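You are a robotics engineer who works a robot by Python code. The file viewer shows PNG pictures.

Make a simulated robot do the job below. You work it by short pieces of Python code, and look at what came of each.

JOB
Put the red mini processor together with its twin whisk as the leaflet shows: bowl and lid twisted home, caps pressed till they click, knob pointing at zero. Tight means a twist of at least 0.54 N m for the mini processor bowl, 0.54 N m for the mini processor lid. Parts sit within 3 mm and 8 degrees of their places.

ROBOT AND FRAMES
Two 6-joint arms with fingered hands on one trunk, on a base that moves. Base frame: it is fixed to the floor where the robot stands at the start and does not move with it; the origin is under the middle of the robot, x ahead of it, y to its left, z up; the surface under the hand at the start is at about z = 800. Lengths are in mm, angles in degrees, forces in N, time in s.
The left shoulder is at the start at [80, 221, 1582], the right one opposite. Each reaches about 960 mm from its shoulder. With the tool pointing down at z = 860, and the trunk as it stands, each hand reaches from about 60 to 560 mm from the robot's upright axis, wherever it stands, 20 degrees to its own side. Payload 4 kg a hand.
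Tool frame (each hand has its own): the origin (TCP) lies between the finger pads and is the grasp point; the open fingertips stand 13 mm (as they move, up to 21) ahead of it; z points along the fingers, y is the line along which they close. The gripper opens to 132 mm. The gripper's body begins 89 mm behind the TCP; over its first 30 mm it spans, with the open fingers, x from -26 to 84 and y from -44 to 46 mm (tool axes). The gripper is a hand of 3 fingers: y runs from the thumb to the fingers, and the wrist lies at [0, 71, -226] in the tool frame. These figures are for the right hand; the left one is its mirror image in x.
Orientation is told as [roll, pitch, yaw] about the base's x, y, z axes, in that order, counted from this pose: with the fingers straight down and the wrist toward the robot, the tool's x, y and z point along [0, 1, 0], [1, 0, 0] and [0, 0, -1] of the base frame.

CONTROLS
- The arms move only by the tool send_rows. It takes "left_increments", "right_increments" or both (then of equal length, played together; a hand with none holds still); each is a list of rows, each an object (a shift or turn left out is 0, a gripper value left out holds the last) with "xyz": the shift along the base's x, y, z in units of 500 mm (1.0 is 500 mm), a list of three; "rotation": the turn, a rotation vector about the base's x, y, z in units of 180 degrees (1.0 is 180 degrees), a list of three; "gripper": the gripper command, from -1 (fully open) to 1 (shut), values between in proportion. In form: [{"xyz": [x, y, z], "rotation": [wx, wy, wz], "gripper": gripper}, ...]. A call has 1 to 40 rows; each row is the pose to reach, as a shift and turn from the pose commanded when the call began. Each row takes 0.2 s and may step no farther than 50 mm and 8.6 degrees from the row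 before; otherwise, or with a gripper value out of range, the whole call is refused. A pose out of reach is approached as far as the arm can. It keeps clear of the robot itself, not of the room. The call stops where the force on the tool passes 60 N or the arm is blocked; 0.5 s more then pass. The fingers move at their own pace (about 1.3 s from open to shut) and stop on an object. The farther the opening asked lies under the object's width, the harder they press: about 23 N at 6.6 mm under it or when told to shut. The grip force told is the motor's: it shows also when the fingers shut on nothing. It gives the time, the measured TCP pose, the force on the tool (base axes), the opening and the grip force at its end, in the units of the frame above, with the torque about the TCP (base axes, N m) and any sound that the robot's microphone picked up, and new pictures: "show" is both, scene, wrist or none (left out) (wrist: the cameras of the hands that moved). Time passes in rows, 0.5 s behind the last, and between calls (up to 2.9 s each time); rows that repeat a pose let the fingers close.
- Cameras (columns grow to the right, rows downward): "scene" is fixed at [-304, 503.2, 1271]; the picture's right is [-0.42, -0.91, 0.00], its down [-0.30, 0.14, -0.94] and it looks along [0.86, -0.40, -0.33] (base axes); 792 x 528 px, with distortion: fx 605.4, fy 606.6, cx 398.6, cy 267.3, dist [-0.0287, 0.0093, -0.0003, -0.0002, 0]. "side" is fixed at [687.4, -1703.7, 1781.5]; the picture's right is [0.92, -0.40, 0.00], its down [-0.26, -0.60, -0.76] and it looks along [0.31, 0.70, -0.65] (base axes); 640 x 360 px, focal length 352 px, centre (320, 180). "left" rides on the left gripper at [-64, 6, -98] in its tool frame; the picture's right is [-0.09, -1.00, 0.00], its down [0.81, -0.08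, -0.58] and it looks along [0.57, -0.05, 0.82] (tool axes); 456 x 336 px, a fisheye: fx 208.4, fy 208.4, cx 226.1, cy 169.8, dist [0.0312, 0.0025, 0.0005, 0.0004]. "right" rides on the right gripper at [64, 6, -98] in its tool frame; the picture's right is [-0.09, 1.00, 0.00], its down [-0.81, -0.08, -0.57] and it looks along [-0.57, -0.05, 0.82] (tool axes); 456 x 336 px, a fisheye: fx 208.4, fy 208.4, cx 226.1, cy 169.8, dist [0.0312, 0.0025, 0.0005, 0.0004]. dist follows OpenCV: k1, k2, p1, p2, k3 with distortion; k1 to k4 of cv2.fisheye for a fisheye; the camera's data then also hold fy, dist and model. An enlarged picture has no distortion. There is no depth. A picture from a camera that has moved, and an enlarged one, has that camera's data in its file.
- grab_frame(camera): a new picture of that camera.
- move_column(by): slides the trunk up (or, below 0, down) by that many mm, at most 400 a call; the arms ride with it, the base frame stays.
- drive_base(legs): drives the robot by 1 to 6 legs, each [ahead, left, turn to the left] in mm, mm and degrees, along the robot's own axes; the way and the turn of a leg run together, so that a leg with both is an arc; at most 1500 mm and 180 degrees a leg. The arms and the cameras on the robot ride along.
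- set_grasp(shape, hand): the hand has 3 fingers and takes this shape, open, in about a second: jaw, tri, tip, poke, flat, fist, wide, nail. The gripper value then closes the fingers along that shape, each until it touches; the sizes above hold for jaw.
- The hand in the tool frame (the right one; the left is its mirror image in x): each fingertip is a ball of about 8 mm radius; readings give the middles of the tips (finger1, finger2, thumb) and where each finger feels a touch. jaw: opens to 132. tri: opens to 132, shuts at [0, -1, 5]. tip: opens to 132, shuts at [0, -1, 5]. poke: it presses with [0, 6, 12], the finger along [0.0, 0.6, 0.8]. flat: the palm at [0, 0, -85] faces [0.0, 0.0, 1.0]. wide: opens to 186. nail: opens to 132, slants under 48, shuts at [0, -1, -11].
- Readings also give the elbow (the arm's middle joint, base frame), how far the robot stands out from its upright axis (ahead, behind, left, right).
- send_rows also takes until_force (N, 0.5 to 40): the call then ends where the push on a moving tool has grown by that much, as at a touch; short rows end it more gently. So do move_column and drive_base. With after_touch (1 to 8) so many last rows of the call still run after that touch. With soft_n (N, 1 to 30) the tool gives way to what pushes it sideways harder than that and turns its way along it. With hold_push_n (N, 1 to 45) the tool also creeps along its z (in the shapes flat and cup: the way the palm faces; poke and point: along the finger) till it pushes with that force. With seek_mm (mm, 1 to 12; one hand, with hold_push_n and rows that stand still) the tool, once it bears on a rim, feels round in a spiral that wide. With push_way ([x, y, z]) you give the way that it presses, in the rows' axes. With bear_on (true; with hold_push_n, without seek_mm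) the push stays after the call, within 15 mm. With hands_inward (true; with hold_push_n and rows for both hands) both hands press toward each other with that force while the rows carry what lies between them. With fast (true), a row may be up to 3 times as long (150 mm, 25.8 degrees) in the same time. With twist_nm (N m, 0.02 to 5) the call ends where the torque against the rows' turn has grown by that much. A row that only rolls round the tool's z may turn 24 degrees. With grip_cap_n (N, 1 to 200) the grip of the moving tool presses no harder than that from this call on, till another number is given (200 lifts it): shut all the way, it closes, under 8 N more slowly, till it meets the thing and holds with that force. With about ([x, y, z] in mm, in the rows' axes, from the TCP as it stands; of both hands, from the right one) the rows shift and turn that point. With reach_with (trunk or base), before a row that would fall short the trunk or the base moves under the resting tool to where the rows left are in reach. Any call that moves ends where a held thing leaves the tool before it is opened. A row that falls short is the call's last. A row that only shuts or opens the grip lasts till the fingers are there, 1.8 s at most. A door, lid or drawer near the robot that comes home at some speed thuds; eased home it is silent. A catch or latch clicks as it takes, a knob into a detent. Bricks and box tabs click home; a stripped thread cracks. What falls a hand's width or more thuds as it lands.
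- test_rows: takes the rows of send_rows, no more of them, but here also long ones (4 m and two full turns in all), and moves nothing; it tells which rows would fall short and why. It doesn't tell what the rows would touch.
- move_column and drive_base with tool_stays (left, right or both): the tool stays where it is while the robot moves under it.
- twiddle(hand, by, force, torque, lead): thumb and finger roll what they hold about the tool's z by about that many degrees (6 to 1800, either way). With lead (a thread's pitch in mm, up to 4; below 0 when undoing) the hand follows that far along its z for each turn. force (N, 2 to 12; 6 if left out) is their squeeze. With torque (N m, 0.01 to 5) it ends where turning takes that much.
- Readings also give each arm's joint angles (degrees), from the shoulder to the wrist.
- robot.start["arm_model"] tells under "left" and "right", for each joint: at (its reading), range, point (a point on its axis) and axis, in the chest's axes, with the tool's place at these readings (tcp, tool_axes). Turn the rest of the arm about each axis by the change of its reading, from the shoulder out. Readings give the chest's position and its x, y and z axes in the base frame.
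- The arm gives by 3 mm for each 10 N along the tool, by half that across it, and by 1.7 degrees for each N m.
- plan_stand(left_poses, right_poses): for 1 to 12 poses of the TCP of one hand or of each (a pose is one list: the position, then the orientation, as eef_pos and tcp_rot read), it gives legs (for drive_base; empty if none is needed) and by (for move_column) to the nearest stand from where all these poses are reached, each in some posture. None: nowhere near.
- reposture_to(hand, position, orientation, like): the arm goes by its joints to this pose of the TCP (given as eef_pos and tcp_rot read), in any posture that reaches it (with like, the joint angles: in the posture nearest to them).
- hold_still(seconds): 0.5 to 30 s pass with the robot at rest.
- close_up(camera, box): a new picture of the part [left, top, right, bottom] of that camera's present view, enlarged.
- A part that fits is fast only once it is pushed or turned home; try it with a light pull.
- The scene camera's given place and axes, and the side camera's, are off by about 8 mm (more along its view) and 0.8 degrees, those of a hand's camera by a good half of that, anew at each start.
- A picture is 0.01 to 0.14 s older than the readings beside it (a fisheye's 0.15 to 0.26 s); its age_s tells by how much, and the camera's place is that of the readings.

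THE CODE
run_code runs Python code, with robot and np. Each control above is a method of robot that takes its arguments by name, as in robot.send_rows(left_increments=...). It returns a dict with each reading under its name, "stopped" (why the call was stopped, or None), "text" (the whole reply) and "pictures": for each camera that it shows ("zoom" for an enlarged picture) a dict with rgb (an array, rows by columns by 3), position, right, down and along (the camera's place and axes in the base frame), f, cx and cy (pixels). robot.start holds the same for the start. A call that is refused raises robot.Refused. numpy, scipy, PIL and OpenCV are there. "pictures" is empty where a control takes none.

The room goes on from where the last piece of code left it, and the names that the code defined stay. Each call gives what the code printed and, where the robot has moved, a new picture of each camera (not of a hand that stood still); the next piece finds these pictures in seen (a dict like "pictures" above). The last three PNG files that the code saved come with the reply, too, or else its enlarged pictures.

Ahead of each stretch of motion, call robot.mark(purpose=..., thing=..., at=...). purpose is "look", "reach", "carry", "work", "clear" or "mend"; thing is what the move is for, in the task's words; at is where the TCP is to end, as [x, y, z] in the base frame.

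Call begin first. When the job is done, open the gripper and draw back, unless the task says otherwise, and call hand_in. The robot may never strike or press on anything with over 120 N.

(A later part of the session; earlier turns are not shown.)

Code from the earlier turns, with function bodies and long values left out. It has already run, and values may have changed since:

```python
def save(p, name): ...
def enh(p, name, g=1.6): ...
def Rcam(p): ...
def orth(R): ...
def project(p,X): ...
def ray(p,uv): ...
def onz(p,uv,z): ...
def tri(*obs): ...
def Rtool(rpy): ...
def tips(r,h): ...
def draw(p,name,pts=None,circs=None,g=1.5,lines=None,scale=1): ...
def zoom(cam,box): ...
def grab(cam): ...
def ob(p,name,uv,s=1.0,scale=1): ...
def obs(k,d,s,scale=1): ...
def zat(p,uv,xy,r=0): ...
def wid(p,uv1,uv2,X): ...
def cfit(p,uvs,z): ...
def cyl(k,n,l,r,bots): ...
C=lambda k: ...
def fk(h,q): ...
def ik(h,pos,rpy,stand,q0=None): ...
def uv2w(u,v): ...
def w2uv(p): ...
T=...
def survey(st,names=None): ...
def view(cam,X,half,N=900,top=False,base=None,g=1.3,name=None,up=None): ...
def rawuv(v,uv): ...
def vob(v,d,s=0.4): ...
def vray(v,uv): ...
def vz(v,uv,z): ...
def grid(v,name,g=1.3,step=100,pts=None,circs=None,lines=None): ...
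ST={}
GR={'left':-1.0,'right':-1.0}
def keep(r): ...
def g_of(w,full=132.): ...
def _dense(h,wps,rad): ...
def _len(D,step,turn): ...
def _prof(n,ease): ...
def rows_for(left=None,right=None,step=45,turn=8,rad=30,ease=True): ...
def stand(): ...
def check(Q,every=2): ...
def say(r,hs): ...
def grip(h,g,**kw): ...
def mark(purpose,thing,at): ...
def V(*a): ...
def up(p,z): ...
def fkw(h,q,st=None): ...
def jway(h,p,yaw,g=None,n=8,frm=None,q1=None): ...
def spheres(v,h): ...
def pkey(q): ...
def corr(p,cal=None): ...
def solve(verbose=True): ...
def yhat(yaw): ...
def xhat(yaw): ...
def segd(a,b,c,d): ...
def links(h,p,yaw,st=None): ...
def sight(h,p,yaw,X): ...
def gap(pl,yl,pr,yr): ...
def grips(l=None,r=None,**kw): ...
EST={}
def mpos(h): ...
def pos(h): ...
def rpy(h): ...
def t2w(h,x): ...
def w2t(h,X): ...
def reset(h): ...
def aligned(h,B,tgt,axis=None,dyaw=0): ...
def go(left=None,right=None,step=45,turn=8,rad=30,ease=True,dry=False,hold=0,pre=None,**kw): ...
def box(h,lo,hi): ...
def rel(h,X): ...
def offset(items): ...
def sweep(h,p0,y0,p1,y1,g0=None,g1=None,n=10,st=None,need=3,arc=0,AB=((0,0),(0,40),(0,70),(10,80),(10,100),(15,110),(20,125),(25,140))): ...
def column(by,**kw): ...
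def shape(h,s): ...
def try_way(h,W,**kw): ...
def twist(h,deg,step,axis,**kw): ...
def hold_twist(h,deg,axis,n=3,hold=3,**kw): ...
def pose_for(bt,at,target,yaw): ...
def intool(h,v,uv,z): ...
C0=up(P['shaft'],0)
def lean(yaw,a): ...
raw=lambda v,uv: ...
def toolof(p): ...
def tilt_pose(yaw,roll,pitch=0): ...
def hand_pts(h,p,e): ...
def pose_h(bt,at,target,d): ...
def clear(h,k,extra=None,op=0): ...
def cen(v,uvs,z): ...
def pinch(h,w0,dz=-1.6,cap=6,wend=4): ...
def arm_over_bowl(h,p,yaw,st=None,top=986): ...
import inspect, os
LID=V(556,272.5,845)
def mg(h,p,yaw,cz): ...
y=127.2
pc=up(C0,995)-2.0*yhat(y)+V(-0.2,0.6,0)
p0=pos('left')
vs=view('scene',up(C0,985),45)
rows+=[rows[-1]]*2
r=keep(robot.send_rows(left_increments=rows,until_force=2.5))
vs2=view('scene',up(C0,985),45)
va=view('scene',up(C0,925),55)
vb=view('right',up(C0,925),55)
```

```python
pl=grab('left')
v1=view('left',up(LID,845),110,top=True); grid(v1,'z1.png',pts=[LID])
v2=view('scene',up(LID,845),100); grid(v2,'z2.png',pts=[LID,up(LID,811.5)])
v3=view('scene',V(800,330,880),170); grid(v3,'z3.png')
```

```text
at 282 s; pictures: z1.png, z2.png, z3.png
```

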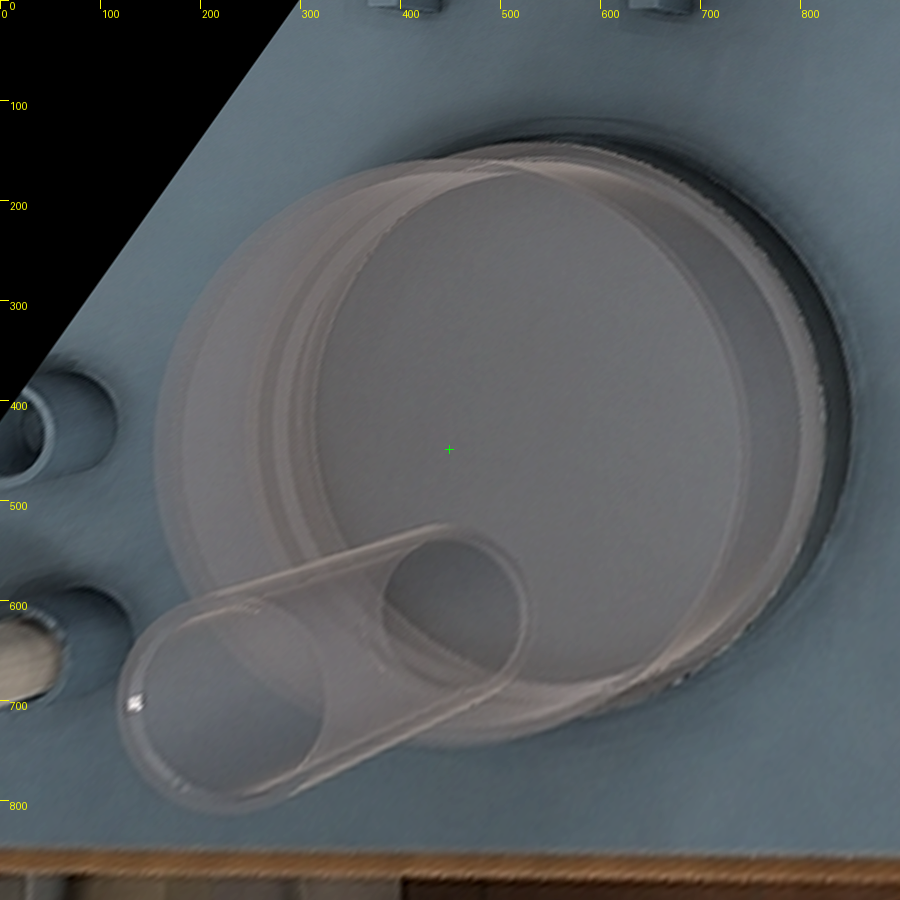

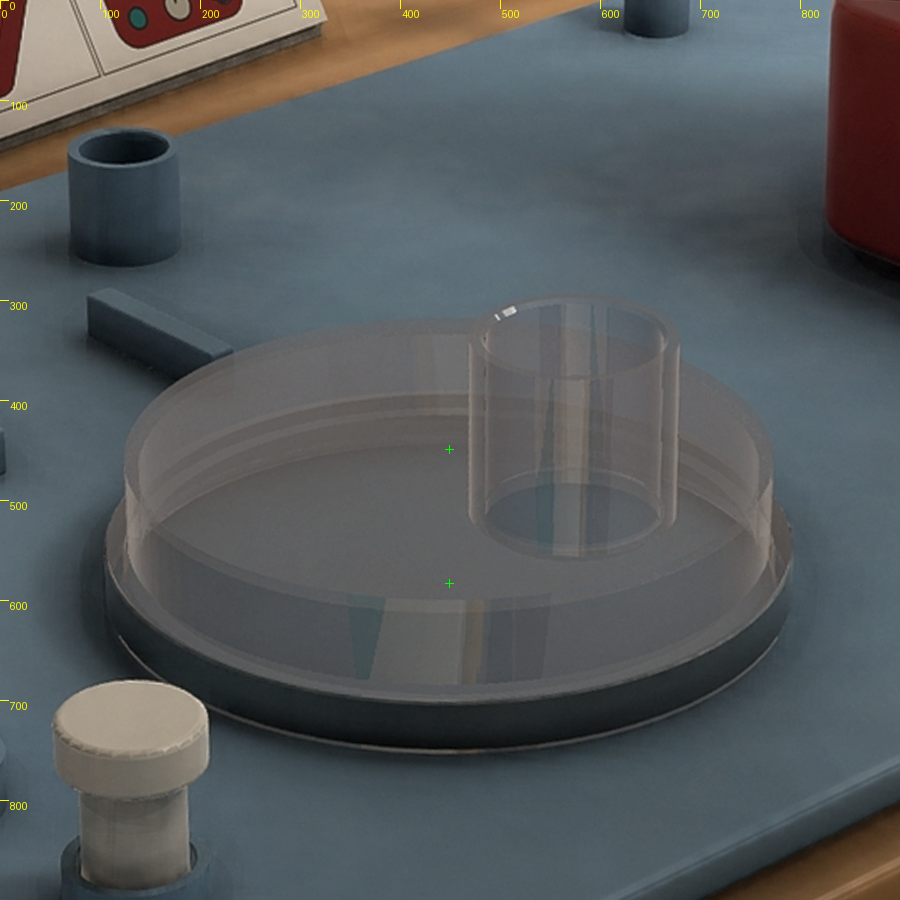

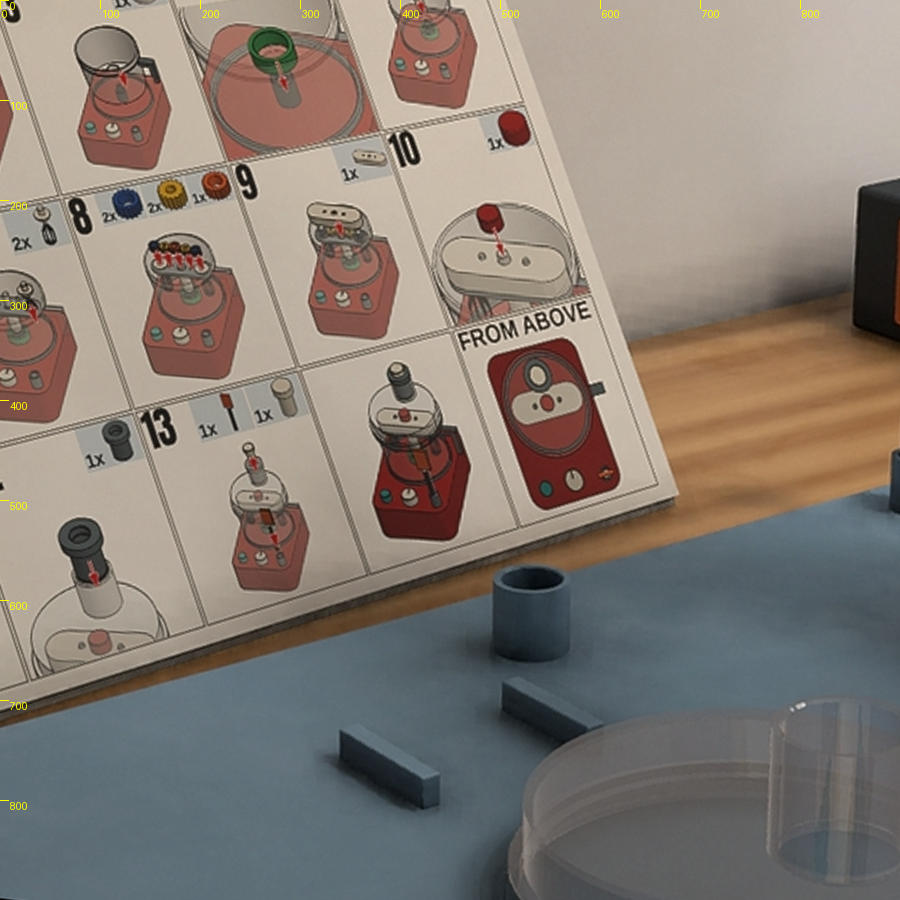

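```python
T=tri([vray(v1,(226,705)),vray(v2,(575,337))]) if True else None
print('tube top',T)
L=tri([vray(v1,(452,452)),vray(v2,(449,457))]); print('lid top',L)
```

```text
Traceback (most recent call last):
  File "code195", line 1, in <module>
    T=tri([vray(v1,(226,705)),vray(v2,(575,337))]) if True else None
      ~~~^^^^^^^^^^^^^^^^^^^^^^^^^^^^^^^^^^^^^^^^^
ValueError: setting an array element with a sequence. The requested array has an inhomogeneous shape after 1 dimensions. The detected shape was (2,) + inhomogeneous part.
at 282 s; pictures: none, as the robot has not moved
```

```python
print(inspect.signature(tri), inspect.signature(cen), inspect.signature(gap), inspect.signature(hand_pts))
T=tri(vray(v1,(226,705)),vray(v2,(575,337))); print('tube top',T)
L=tri(vray(v1,(452,452)),vray(v2,(449,457))); print('lid top',L)
```

```text
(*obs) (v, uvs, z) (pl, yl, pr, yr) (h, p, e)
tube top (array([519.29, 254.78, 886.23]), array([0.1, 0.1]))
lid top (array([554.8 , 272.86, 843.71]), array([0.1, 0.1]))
at 282 s; pictures: none, as the robot has not moved
```

```python
LID=V(555.0,272.8,843.7); TUBE=V(519.3,254.8,886.2)
mark('work','red cap',pos('left')+[0,0,-2.5])
rows=[dict(xyz=[0,0,-0.9*(i+1)/500]) for i in range(5)]
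r=keep(robot.send_rows(left_increments=rows,until_force=2.5)); reset('left'); say(r,['left'])
p0=pos('left'); y=rpy('left')[2]; psi=150
pathL=[(up(p0,1025),y,g_of(45)),(V(620,150,1025),138,g_of(110)),(up(LID,975),148,-1),(up(LID,925),psi,-1)]
mark('reach','mini processor lid',up(LID,925))
r=go(left=pathL,pre={'left':(g_of(34),0.8)},rad=20,grip_cap_n=200)
r=shape('left','wide')
pl=grab('left'); v1=view('left',up(LID,843.7),110,top=True); grid(v1,'z1.png',pts=[LID])
ps=grab('scene'); v2=view('scene',up(LID,920),130); grid(v2,'z2.png',pts=[LID])
v3=view('scene',up(C0,950),80); grid(v3,'z3.png',pts=[up(C0,991)])
```

```text
left t 283.1 pos [687.3, 24.6, 992.4] rot [-0.2, 0.1, 127.6] F [-0.9, 0.6, 1.1] T [-0.01, -0.01, -0.02] w 16.8 grip 5.5 tips [[-12.5, 14.9, 5.4], [12.2, 14.1, 5.2], [0.1, -18.5, 4.2]] chest z 1442.5
  > left_touch: [[-6.9, 10.5, 4.7], [7.8, 10.1, 5.3], [-0.3, -11.0, 3.3]]
  > left joints allow a turn about the tool's z of: [50.0, -30.0]
  (left est [554.83 272.83 925.03] meas-plan [-0.5  0.1  0.1] [ 0.3 -0.3 -0.2] )
left t 287.5 pos [554.5, 272.9, 925.1] rot [0.3, -0.3, 149.8] F [-0.6, -1.3, 0.7] T [-0.03, 0.0, 0.0] w 131.8 grip 0.0 tips [[-12.1, 74.6, 4.6], [12.5, 73.2, 5.8], [0.6, -74.9, 3.5]] chest z 1442.9
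  > left joints allow a turn about the tool's z of: [40.0, -40.0]
left t 288.4 pos [554.6, 272.9, 925.3] rot [0.3, -0.3, 149.8] F [-0.5, 0.8, 0.3] T [0.01, 0.03, -0.01] w 185.9 grip 0.1 tips [[-12.7, 101.7, -12.8], [12.0, 102.5, -12.5], [0.1, -103.0, -13.3]] chest z 1442.9
at 288 s; pictures: scene, left, side, z1.png, z2.png, z3.png
```

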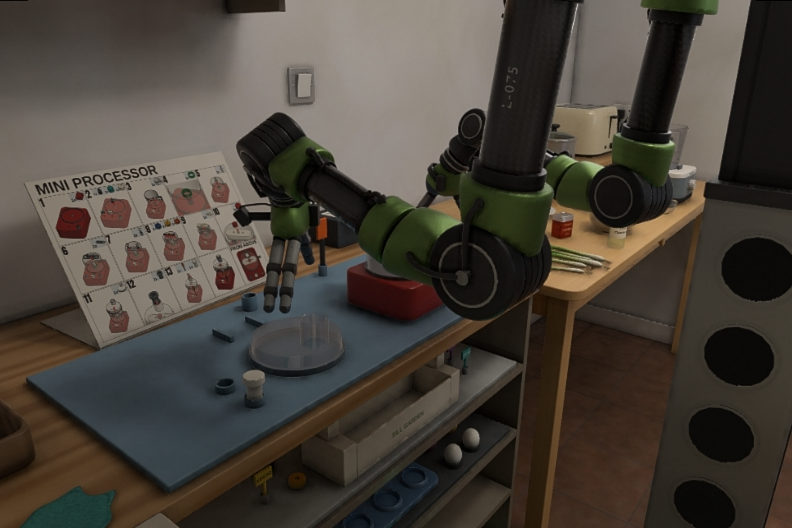

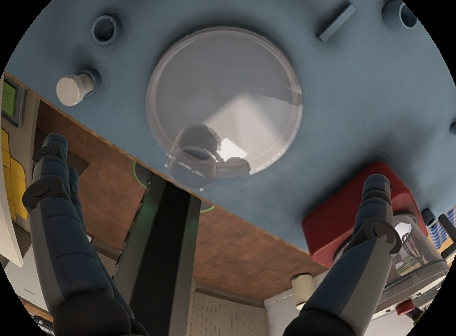

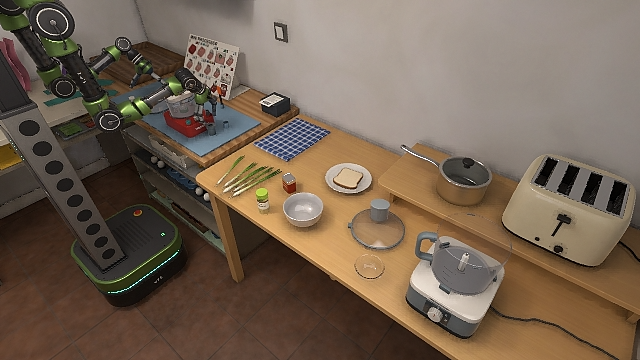

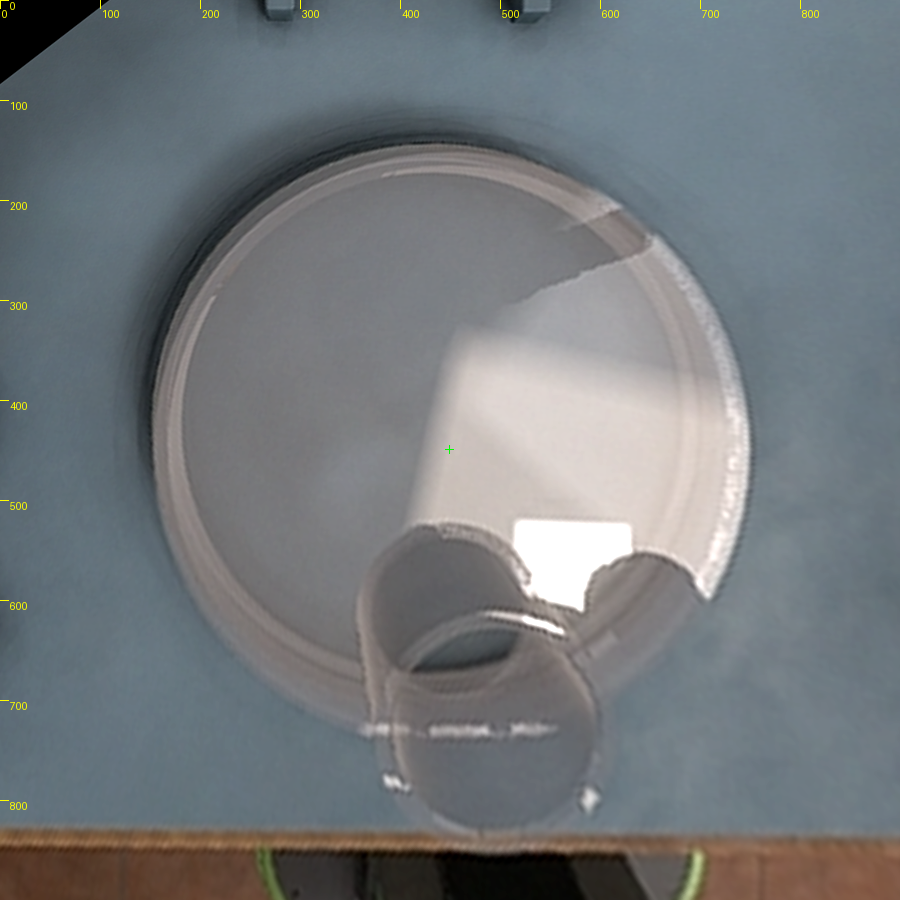

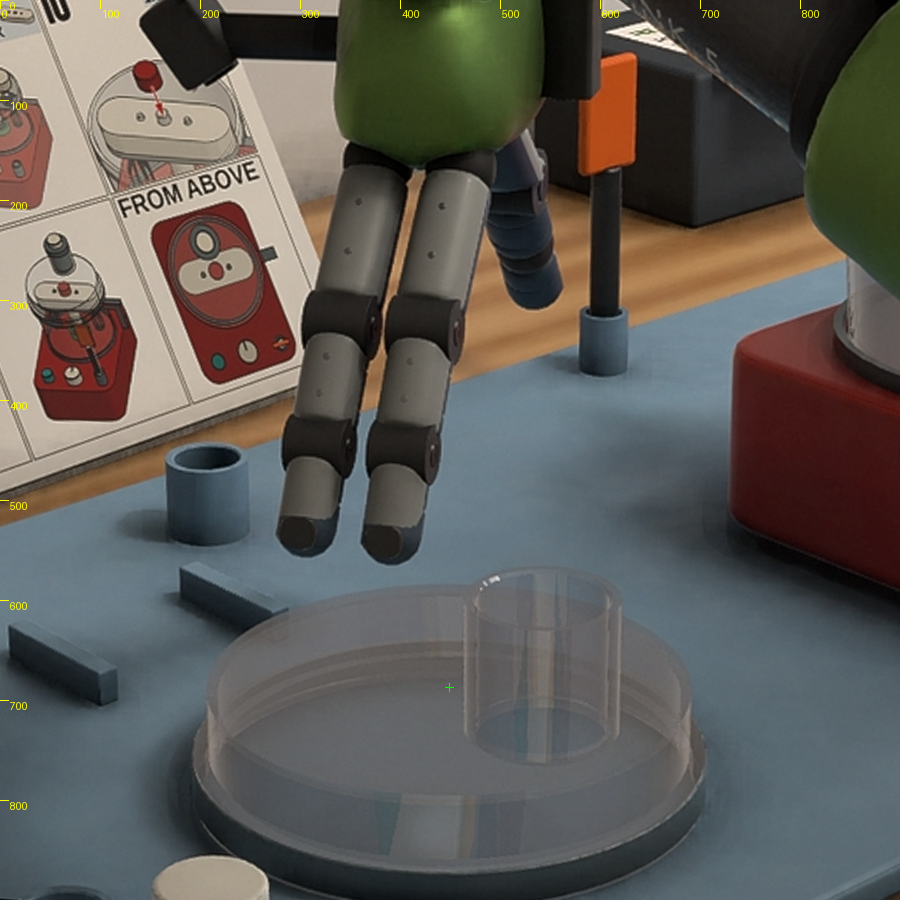

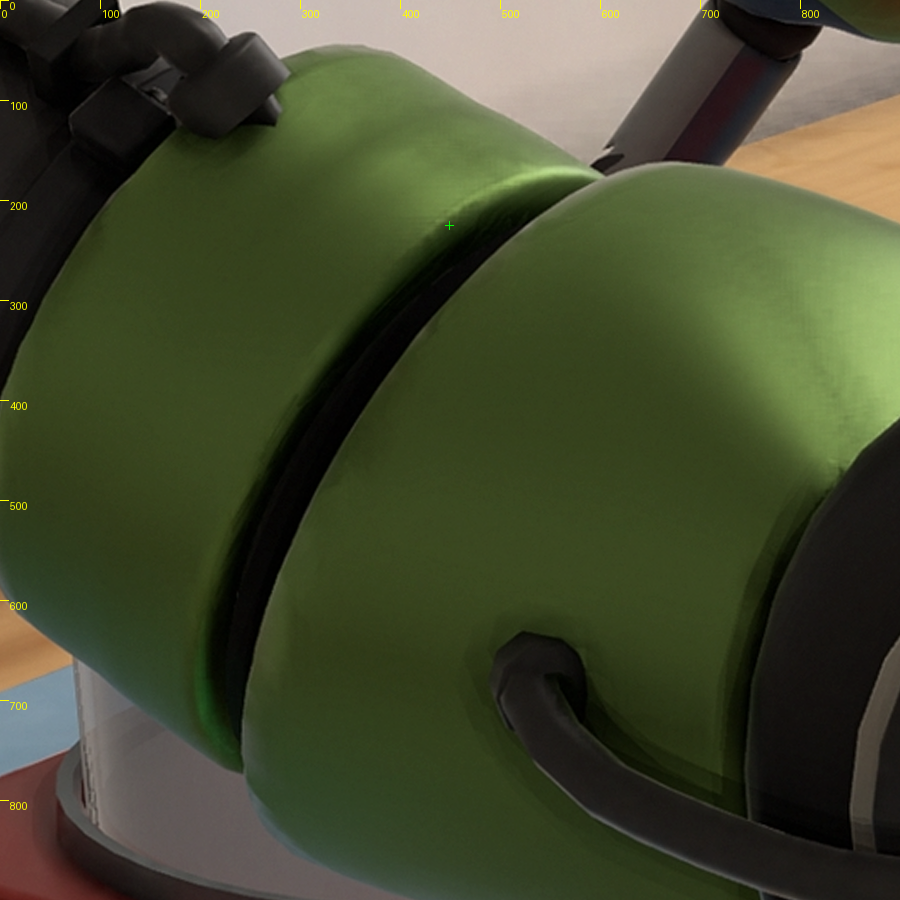

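```python
pts=[t2w('left',p) for p in ([12,30,-85],[12,60,-85],[12,60,-60],[12,90,-60],[12,102,-13],[0,-102,-13],[0,-60,-60],[0,0,-85])]
vd=view('side',t2w('left',[0,0,-50]),130); grid(vd,'z1.png',pts=pts)
vr=view('right',t2w('left',[0,0,-50]),130); grid(vr,'z2.png',pts=pts)
c=cen(v1,[(153,450),(752,450),(452,748),(650,232),(240,660)],843.7); print(c)
print(tri(vray(v1,(496,733)),vray(v2,(543,597))), tri(vray(v1,(452,452)),vray(v2,(449,691))))
```

```text
(array([554.83, 272.04, 843.7 ]), 72.77)
(array([519.51, 254.95, 886.58]), array([0.1, 0.1])) (array([554.71, 272.42, 843.04]), array([0.6, 0.6]))
at 288 s; pictures: z1.png, z2.png
```

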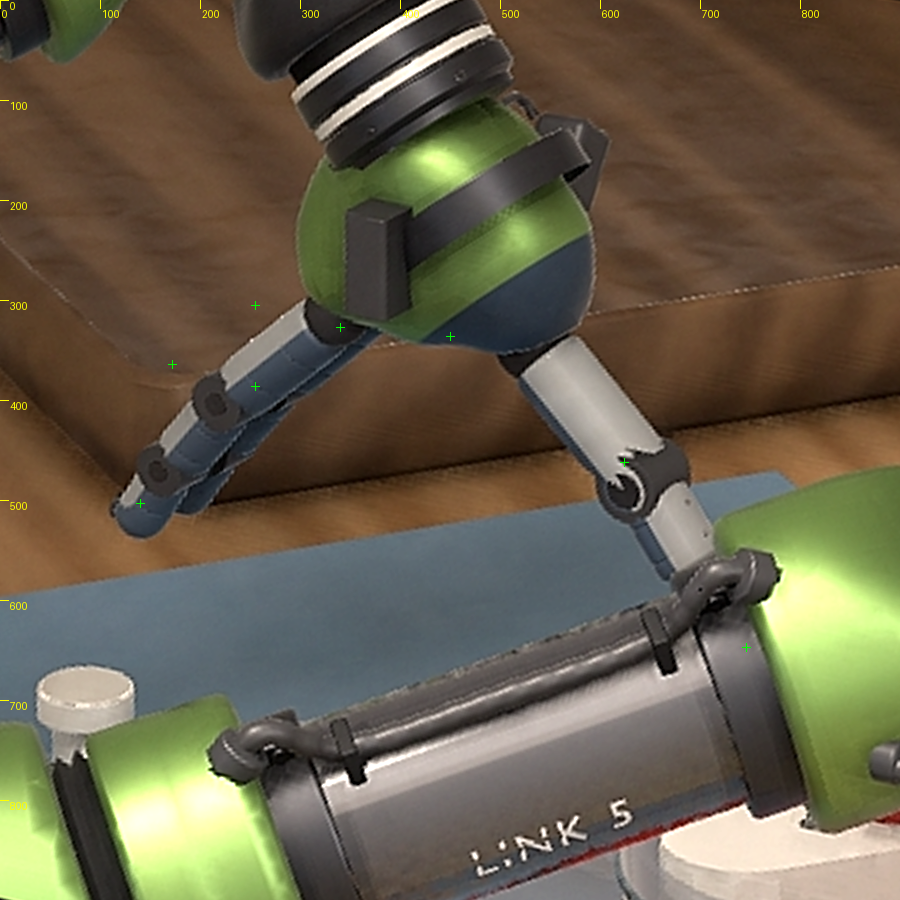

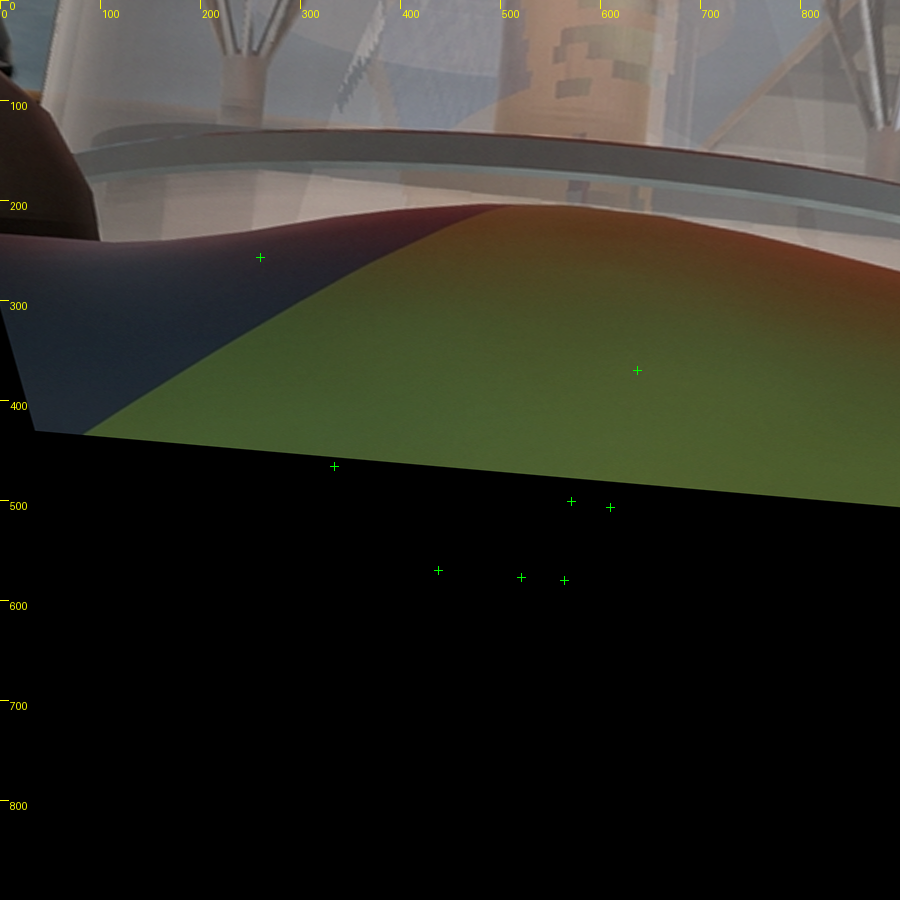

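```python
LID=V(554.8,272.4,843.7); psi=142
mark('reach','mini processor lid',up(LID,823))
r=go(left=[(up(LID,880),psi,g_of(176,186)),(up(LID,838),psi,g_of(168,186))],step=30,rad=5)
r=go(left=[(up(LID,823),psi,g_of(164,186))],step=6,until_force=3)
pl=grab('left'); ps=grab('scene'); v2=view('scene',up(LID,860),110); grid(v2,'z2.png',pts=[LID])
vd=view('side',up(LID,860),120); grid(vd,'z1.png')
```

```text
(left est [554.8 272.5 837.4] meas-plan [ 0.   0.3 -1.7] [ 0.   0.  -0.1] )
left t 289.6 pos [554.8, 272.7, 836.3] rot [0.0, 0.0, 141.9] F [0.6, -0.2, 0.6] T [-0.01, 0.01, 0.0] w 163.3 grip 0.0 tips [[-11.8, 89.6, -5.0], [11.6, 90.7, -5.8], [-0.2, -90.1, -6.0]] chest z 1442.9
  > left joints allow a turn about the tool's z of: [60.0, -50.0]
  (left est [554.8  272.47 823.35] meas-plan [0.  0.2 1. ] [0.2 0.  0. ] )
left t 290.7 pos [554.8, 272.6, 824.0] rot [0.2, 0.0, 142.0] F [0.6, 0.0, 0.0] T [0.01, 0.02, 0.0] w 163.7 grip 0.1 tips [[-11.7, 90.2, -4.8], [12.3, 89.7, -5.9], [0.4, -91.8, -6.5]] chest z 1442.9
  > left joints allow a turn about the tool's z of: [60.0, -50.0]
at 291 s; pictures: scene, left, side, z2.png, z1.png
```

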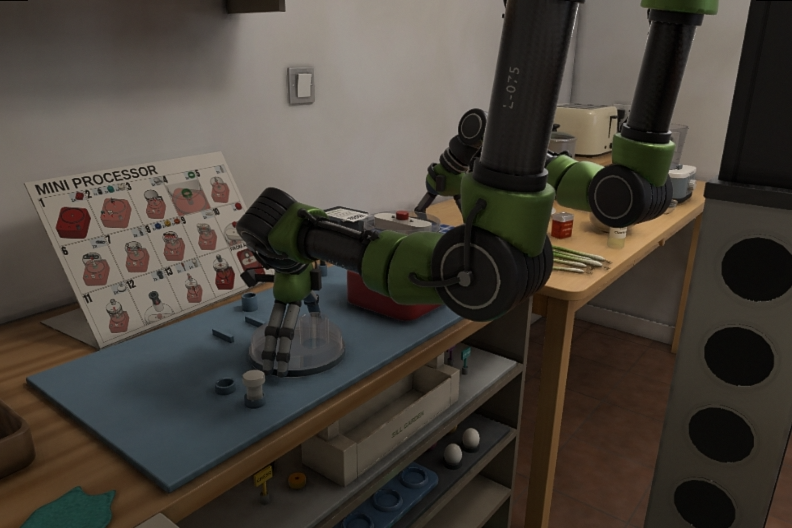

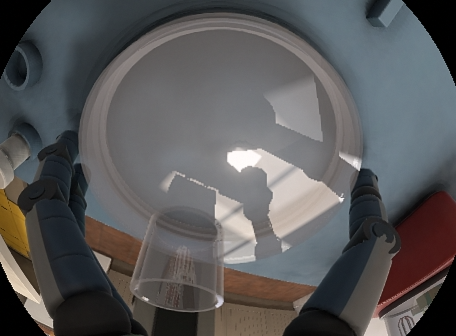

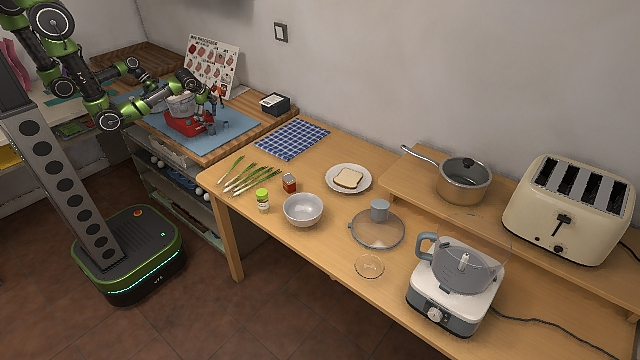

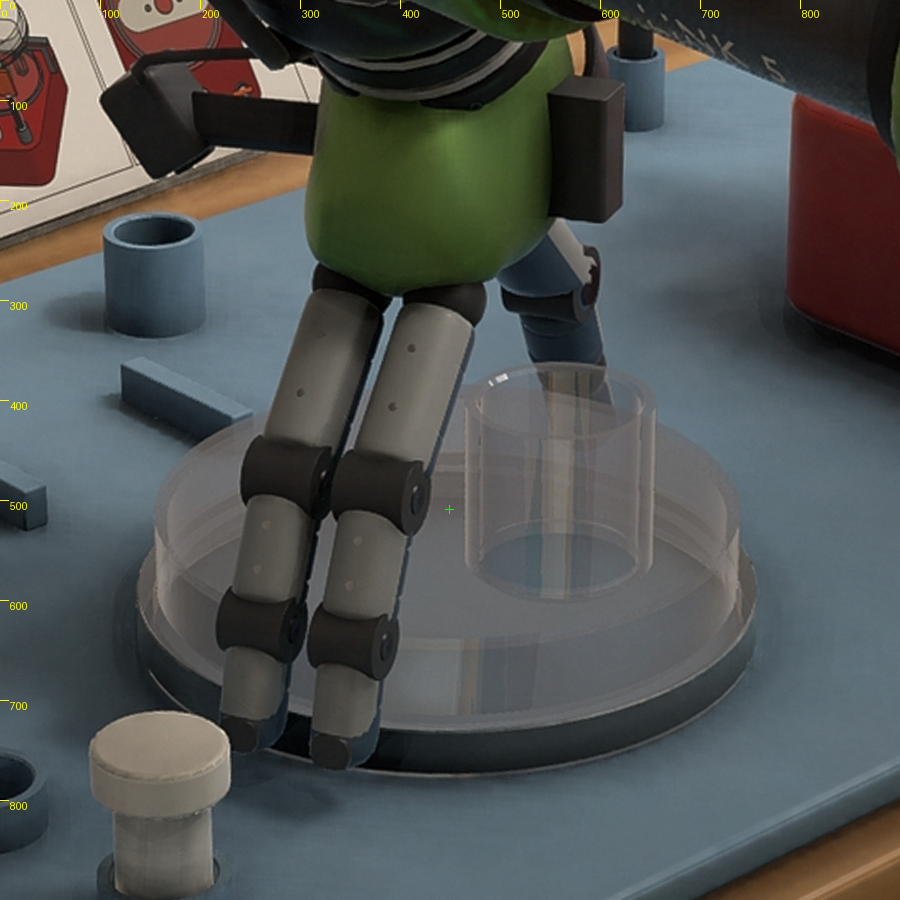

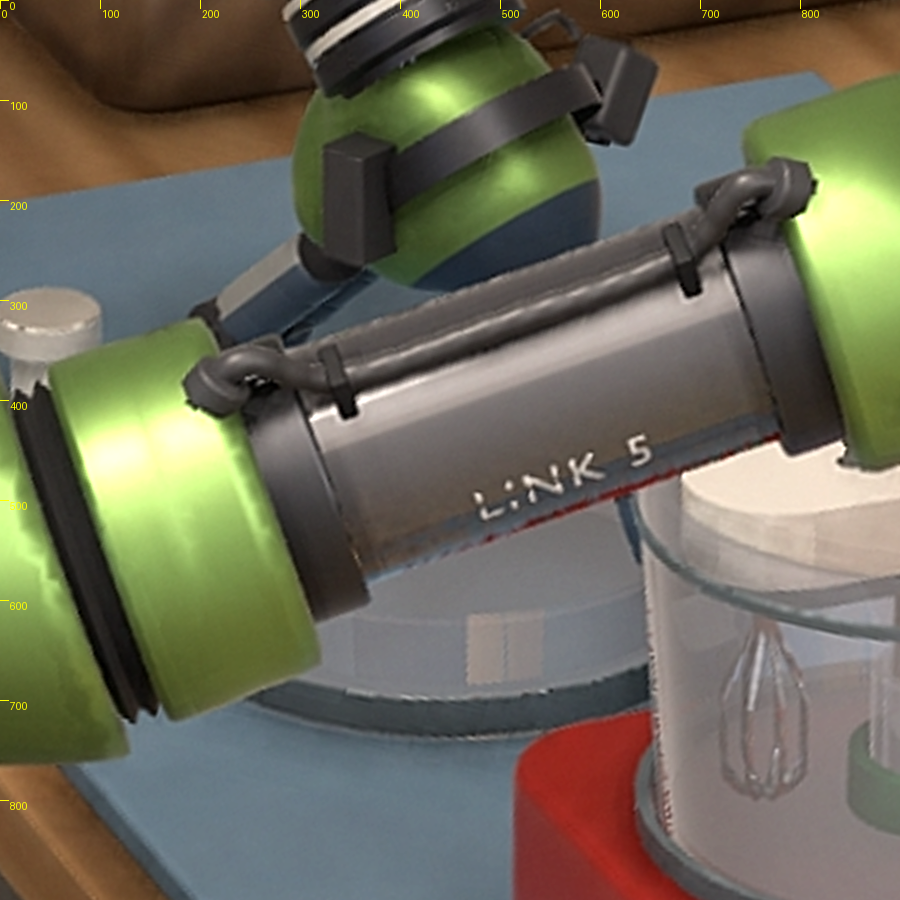

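```python
p0=pos('left')
mark('reach','mini processor lid',up(LID,832))
r=go(left=[(up(LID,832),psi,g_of(157,186))],step=5)
r=grips(l=g_of(128,186),grip_cap_n=200)
pl=grab('left'); v1=view('left',up(LID,843.7),100,top=True); grid(v1,'z1.png',pts=[LID])
ps=grab('scene'); v2=view('scene',up(LID,860),110); grid(v2,'z2.png',pts=[LID])
```

```text
(left est [554.9  272.57 831.89] meas-plan [ 0.3  0.5 -0.3] [0.2 0.1 0.1] )
left t 291.6 pos [555.1, 272.9, 831.7] rot [0.2, 0.1, 142.1] F [0.7, -0.3, -0.1] T [-0.02, 0.01, 0.02] w 155.6 grip 0.0 tips [[-11.5, 86.2, -2.1], [11.4, 85.9, -1.8], [0.6, -87.1, -2.6]] chest z 1442.9
  > left joints allow a turn about the tool's z of: [60.0, -50.0]
left t 292.6 pos [555.5, 271.9, 832.7] rot [0.2, 0.3, 142.0] F [0.9, 0.1, 2.1] T [-0.03, -0.05, 0.0] w 145.8 grip 4.9 tips [[-12.5, 82.5, 0.2], [12.5, 81.2, 1.1], [-0.2, -82.2, -0.2]] chest z 1442.9
  > left_mean force: [0.26, -0.37, 1.7]
  > left_touch: [[-10.0, 76.5, -0.8], [10.8, 74.1, -3.5], [-1.0, -68.5, -13.0]]
  > right_mean force: [0.0, -0.24, -0.22]
  > left joints allow a turn about the tool's z of: [60.0, -50.0]
at 293 s; pictures: scene, left, side, z1.png, z2.png
```

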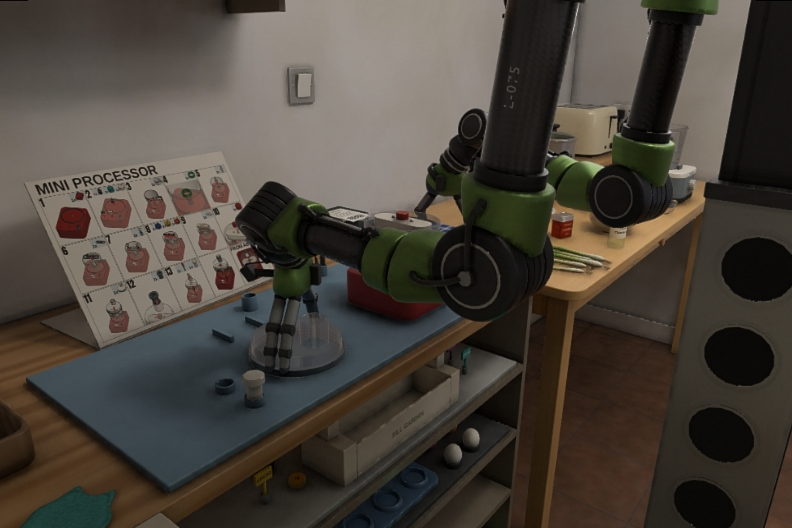

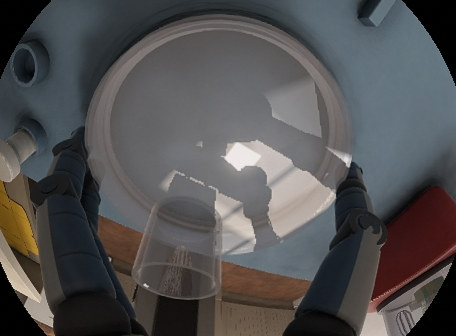

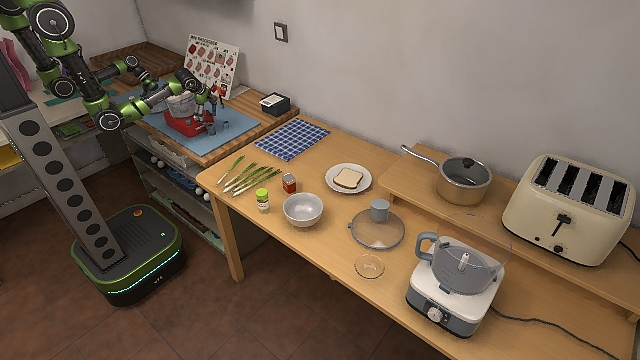

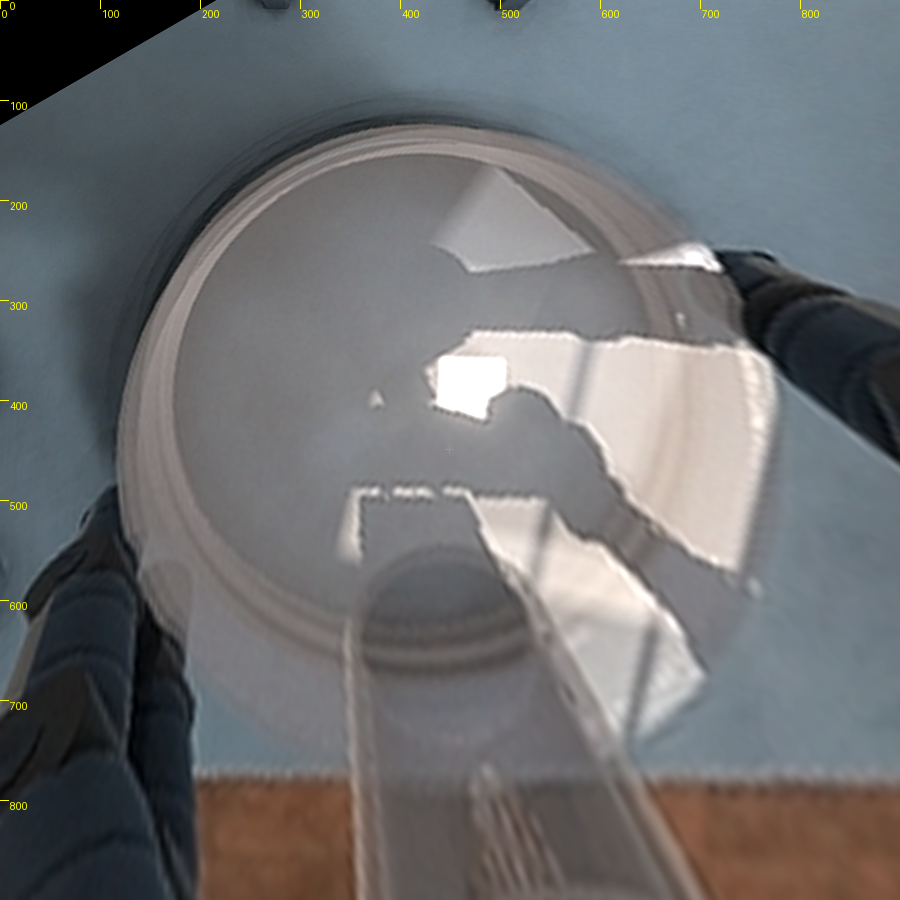

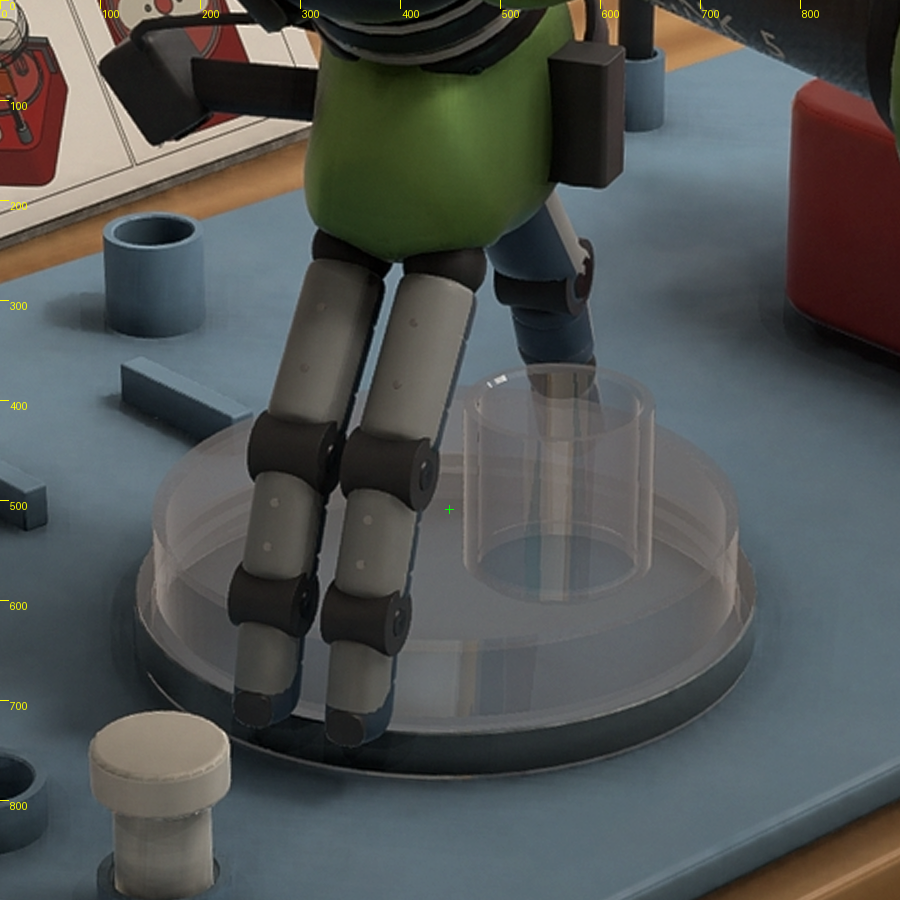

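```python
r=keep(robot.send_rows(left_increments=[dict(gripper=1.0)]*2,grip_cap_n=200)); GR['left']=1.0; say(r,['left']); print(r['text'])
```

```text
left t 293.2 pos [555.4, 272.0, 832.7] rot [0.2, 0.2, 142.0] F [0.4, -0.3, 2.9] T [-0.01, -0.04, -0.02] w 145.8 grip 5.2 tips [[-12.5, 82.5, 0.2], [12.5, 81.2, 1.1], [-0.2, -82.2, -0.2]] chest z 1442.9
  > left_mean force: [0.96, -0.85, 2.66]
  > left_touch: [[-10.6, 75.0, -1.1], [10.7, 74.0, -3.2], [-0.7, -69.2, -13.3]]
  > right_mean force: [0.01, 0.05, 0.15]
  > left joints allow a turn about the tool's z of: [60.0, -50.0]
time_s: 293.2
left_eef_pos: [555.4, 272.0, 832.7]
left_tcp_rot: [0.2, 0.2, 142.0]
left_ft_force: [0.4, -0.3, 2.9]
left_mean force: [0.96, -0.85, 2.66]
left_torque: [-0.01, -0.04, -0.02]
left_width: 145.8
left_grasp_force: 5.2
left_shape: wide
left_fingertips: [[-12.5, 82.5, 0.2], [12.5, 81.2, 1.1], [-0.2, -82.2, -0.2]]
left_touch: [[-10.6, 75.0, -1.1], [10.7, 74.0, -3.2], [-0.7, -69.2, -13.3]]
left_joint angles: [0.6, -1.0, 0.0, 96.2, 36.9, -78.8, 112.2]
left_elbow: [192.3, 155.9, 1064.8]
right_eef_pos: [785.1, -124.7, 905.5]
right_tcp_rot: [0.2, 0.0, -139.8]
right_ft_force: [0.1, 0.1, 0.6]
right_mean force: [0.01, 0.05, 0.15]
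right_torque: [0.03, 0.02, 0.01]
right_width: 65.7
right_grasp_force: 0.1
right_shape: jaw
right_fingertips: [[13.0, 41.3, 5.0], [-12.1, 40.1, 5.1], [-0.4, -42.3, 3.6]]
right_joint angles: [14.3, -1.0, 0.0, 108.2, 18.0, -71.1, 152.4]
right_elbow: [397.9, -246.0, 1064.5]
left joints allow a turn about the tool's z of: [60.0, -50.0]
trunk travel left (down, up): [-695.0, 145.0]
robot x, y, heading: [193.9, -92.8, 27.2]
stands out: [584.0, 290.0, 293.0, 388.0]
chest position: [198.3, -91.5, 1442.9]
chest axes: [[0.8893, 0.4574, -0.0017], [-0.4574, 0.8893, 0.0004], [0.0017, 0.0004, 1.0]]
at 293 s; pictures: scene, side
```

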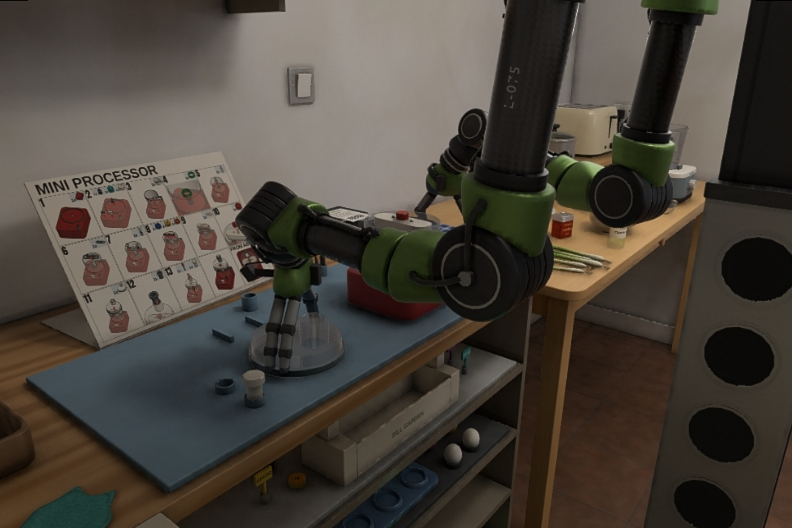

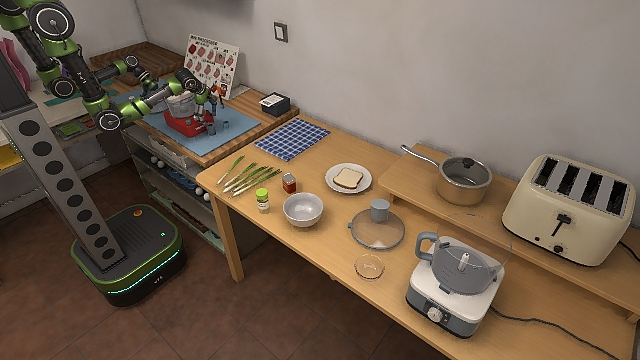

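```python
mark('mend','mini processor lid',up(LID,840.3))
e=lean(psi,-1.5); print(e)
r=go(left=[(up(LID,840.3),e,g_of(152,186))],pre={'left':(g_of(152,186),0)},step=5,hold=1)
r=grips(l=g_of(128,186),grip_cap_n=200)
ps=grab('scene'); v2=view('scene',up(LID,860),110); grid(v2,'z2.png',pts=[LID])
print(tips(ST,'left'))
```

```text
[  0.    1.5 142. ]
  (left est [555.01 271.98 839.95] meas-plan [ 0.6 -1.2 -1. ] [ 0.  -0.1  0. ] )
left t 294.9 pos [555.4, 271.2, 839.3] rot [0.0, 1.4, 142.0] F [0.4, 0.0, 0.5] T [0.0, -0.02, 0.01] w 152.2 grip 0.2 tips [[-12.0, 84.4, -0.3], [11.7, 83.5, -0.9], [-0.2, -84.8, -1.1]] chest z 1442.9
  > left joints allow a turn about the tool's z of: [60.0, -50.0]
left t 295.9 pos [556.9, 271.7, 841.5] rot [-0.3, 1.7, 141.8] F [0.1, 0.2, 3.3] T [0.02, -0.05, -0.14] w 136.9 grip 22.7 tips [[-12.1, 79.8, 2.3], [11.9, 80.1, 2.1], [0.2, -75.1, 2.5]] chest z 1442.9
  > left_mean force: [-0.69, 0.25, 1.79]
  > left_touch: [[-9.7, 74.7, 3.0], [11.2, 74.6, 3.5], [-0.9, -69.2, -1.7]]
  > right_mean force: [0.02, 0.2, 0.18]
  > left joints allow a turn about the tool's z of: [60.0, -50.0]
[[501.76 330.5  836.9 ]
 [486.68 311.83 836.96]
 [615.83 225.09 841.23]]
at 296 s; pictures: scene, left, side, z2.png
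```

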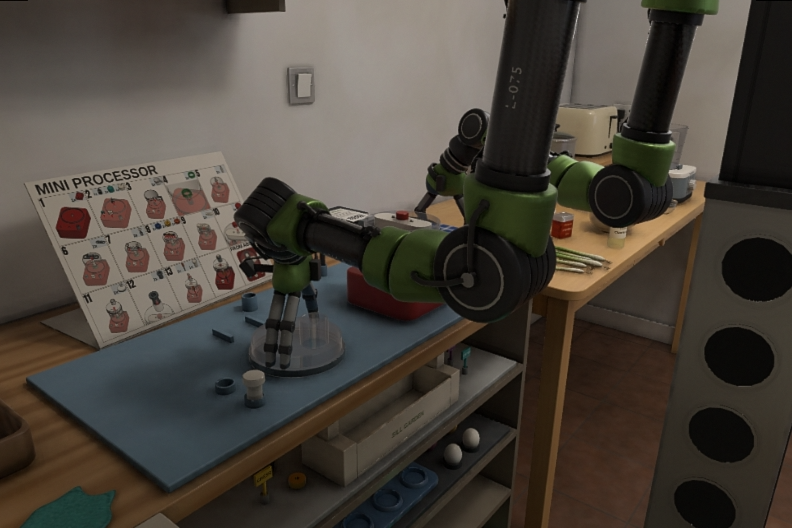

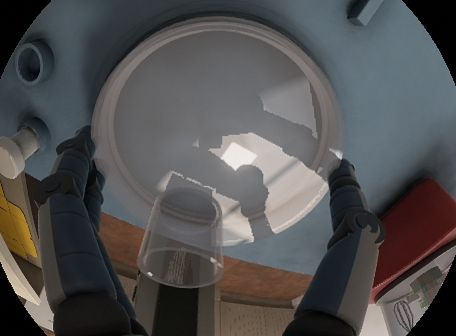

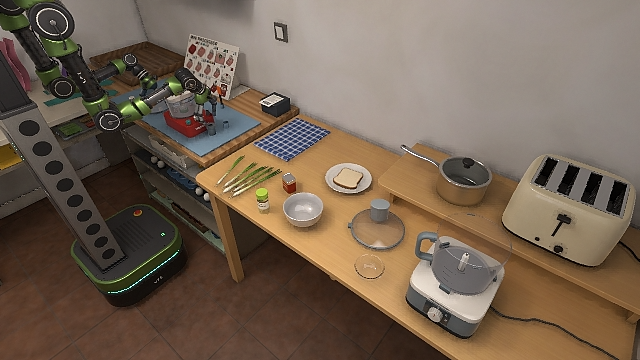

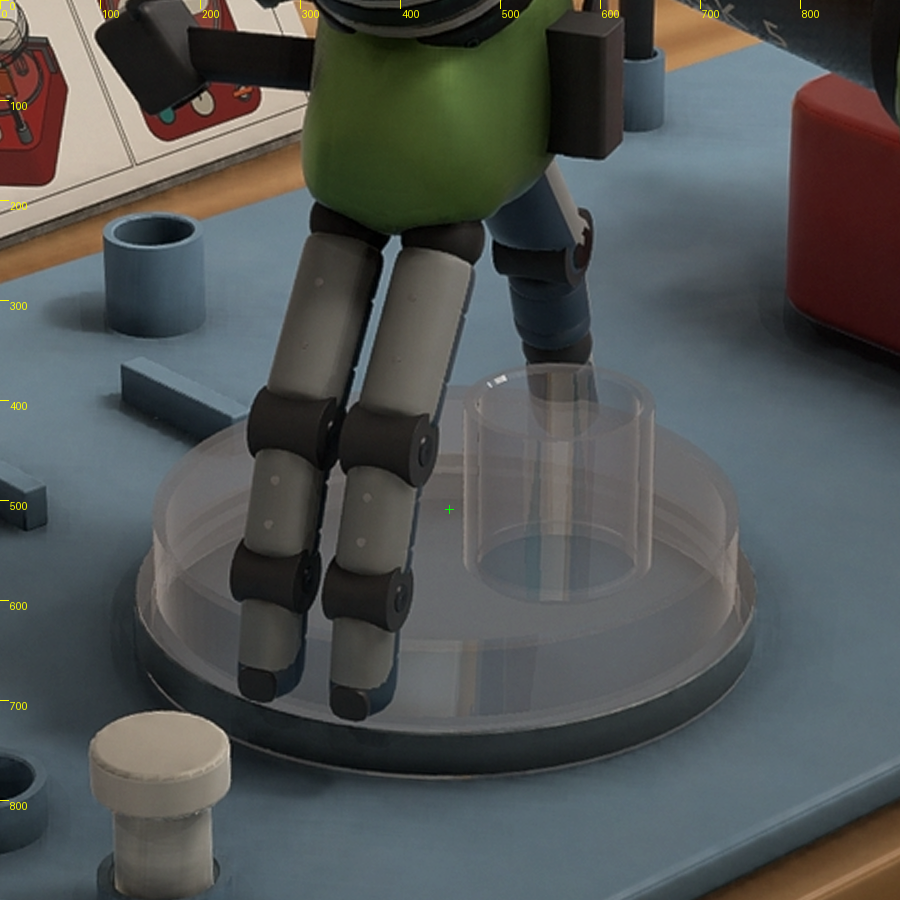

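```python
mark('carry','mini processor lid',up(C0,1030))
EST['left']=0.5*(EST['left']+mpos('left')); p0=pos('left'); e0=rpy('left')
r=go(left=[(p0+[0,0,20],e0,None)],step=10)
ps=grab('scene'); v2=view('scene',up(LID,860),110); grid(v2,'z2.png',pts=[LID])
pl=grab('left'); v1=view('left',up(LID,864.5),100,top=True); grid(v1,'z1.png',pts=[up(LID,864.5)])
```

```text
(left est [555.97 272.04 860.82] meas-plan [0.05 0.56 0.28] [-0.1   0.03  0.1 ] )
left t 297.1 pos [556.0, 272.4, 861.0] rot [-0.1, 1.5, 142.1] F [0.1, 0.0, -1.3] T [0.03, 0.0, -0.02] w 136.4 grip 23.0 tips [[-12.1, 79.8, 2.3], [11.3, 79.2, 2.5], [-0.2, -77.3, 3.8]] chest z 1442.9
  > left_touch: [[-10.2, 74.7, 2.5], [11.2, 74.0, 3.3], [-1.3, -69.2, -1.1]]
  > left joints allow a turn about the tool's z of: [50.0, -50.0]
at 297 s; pictures: scene, left, side, z2.png, z1.png
```

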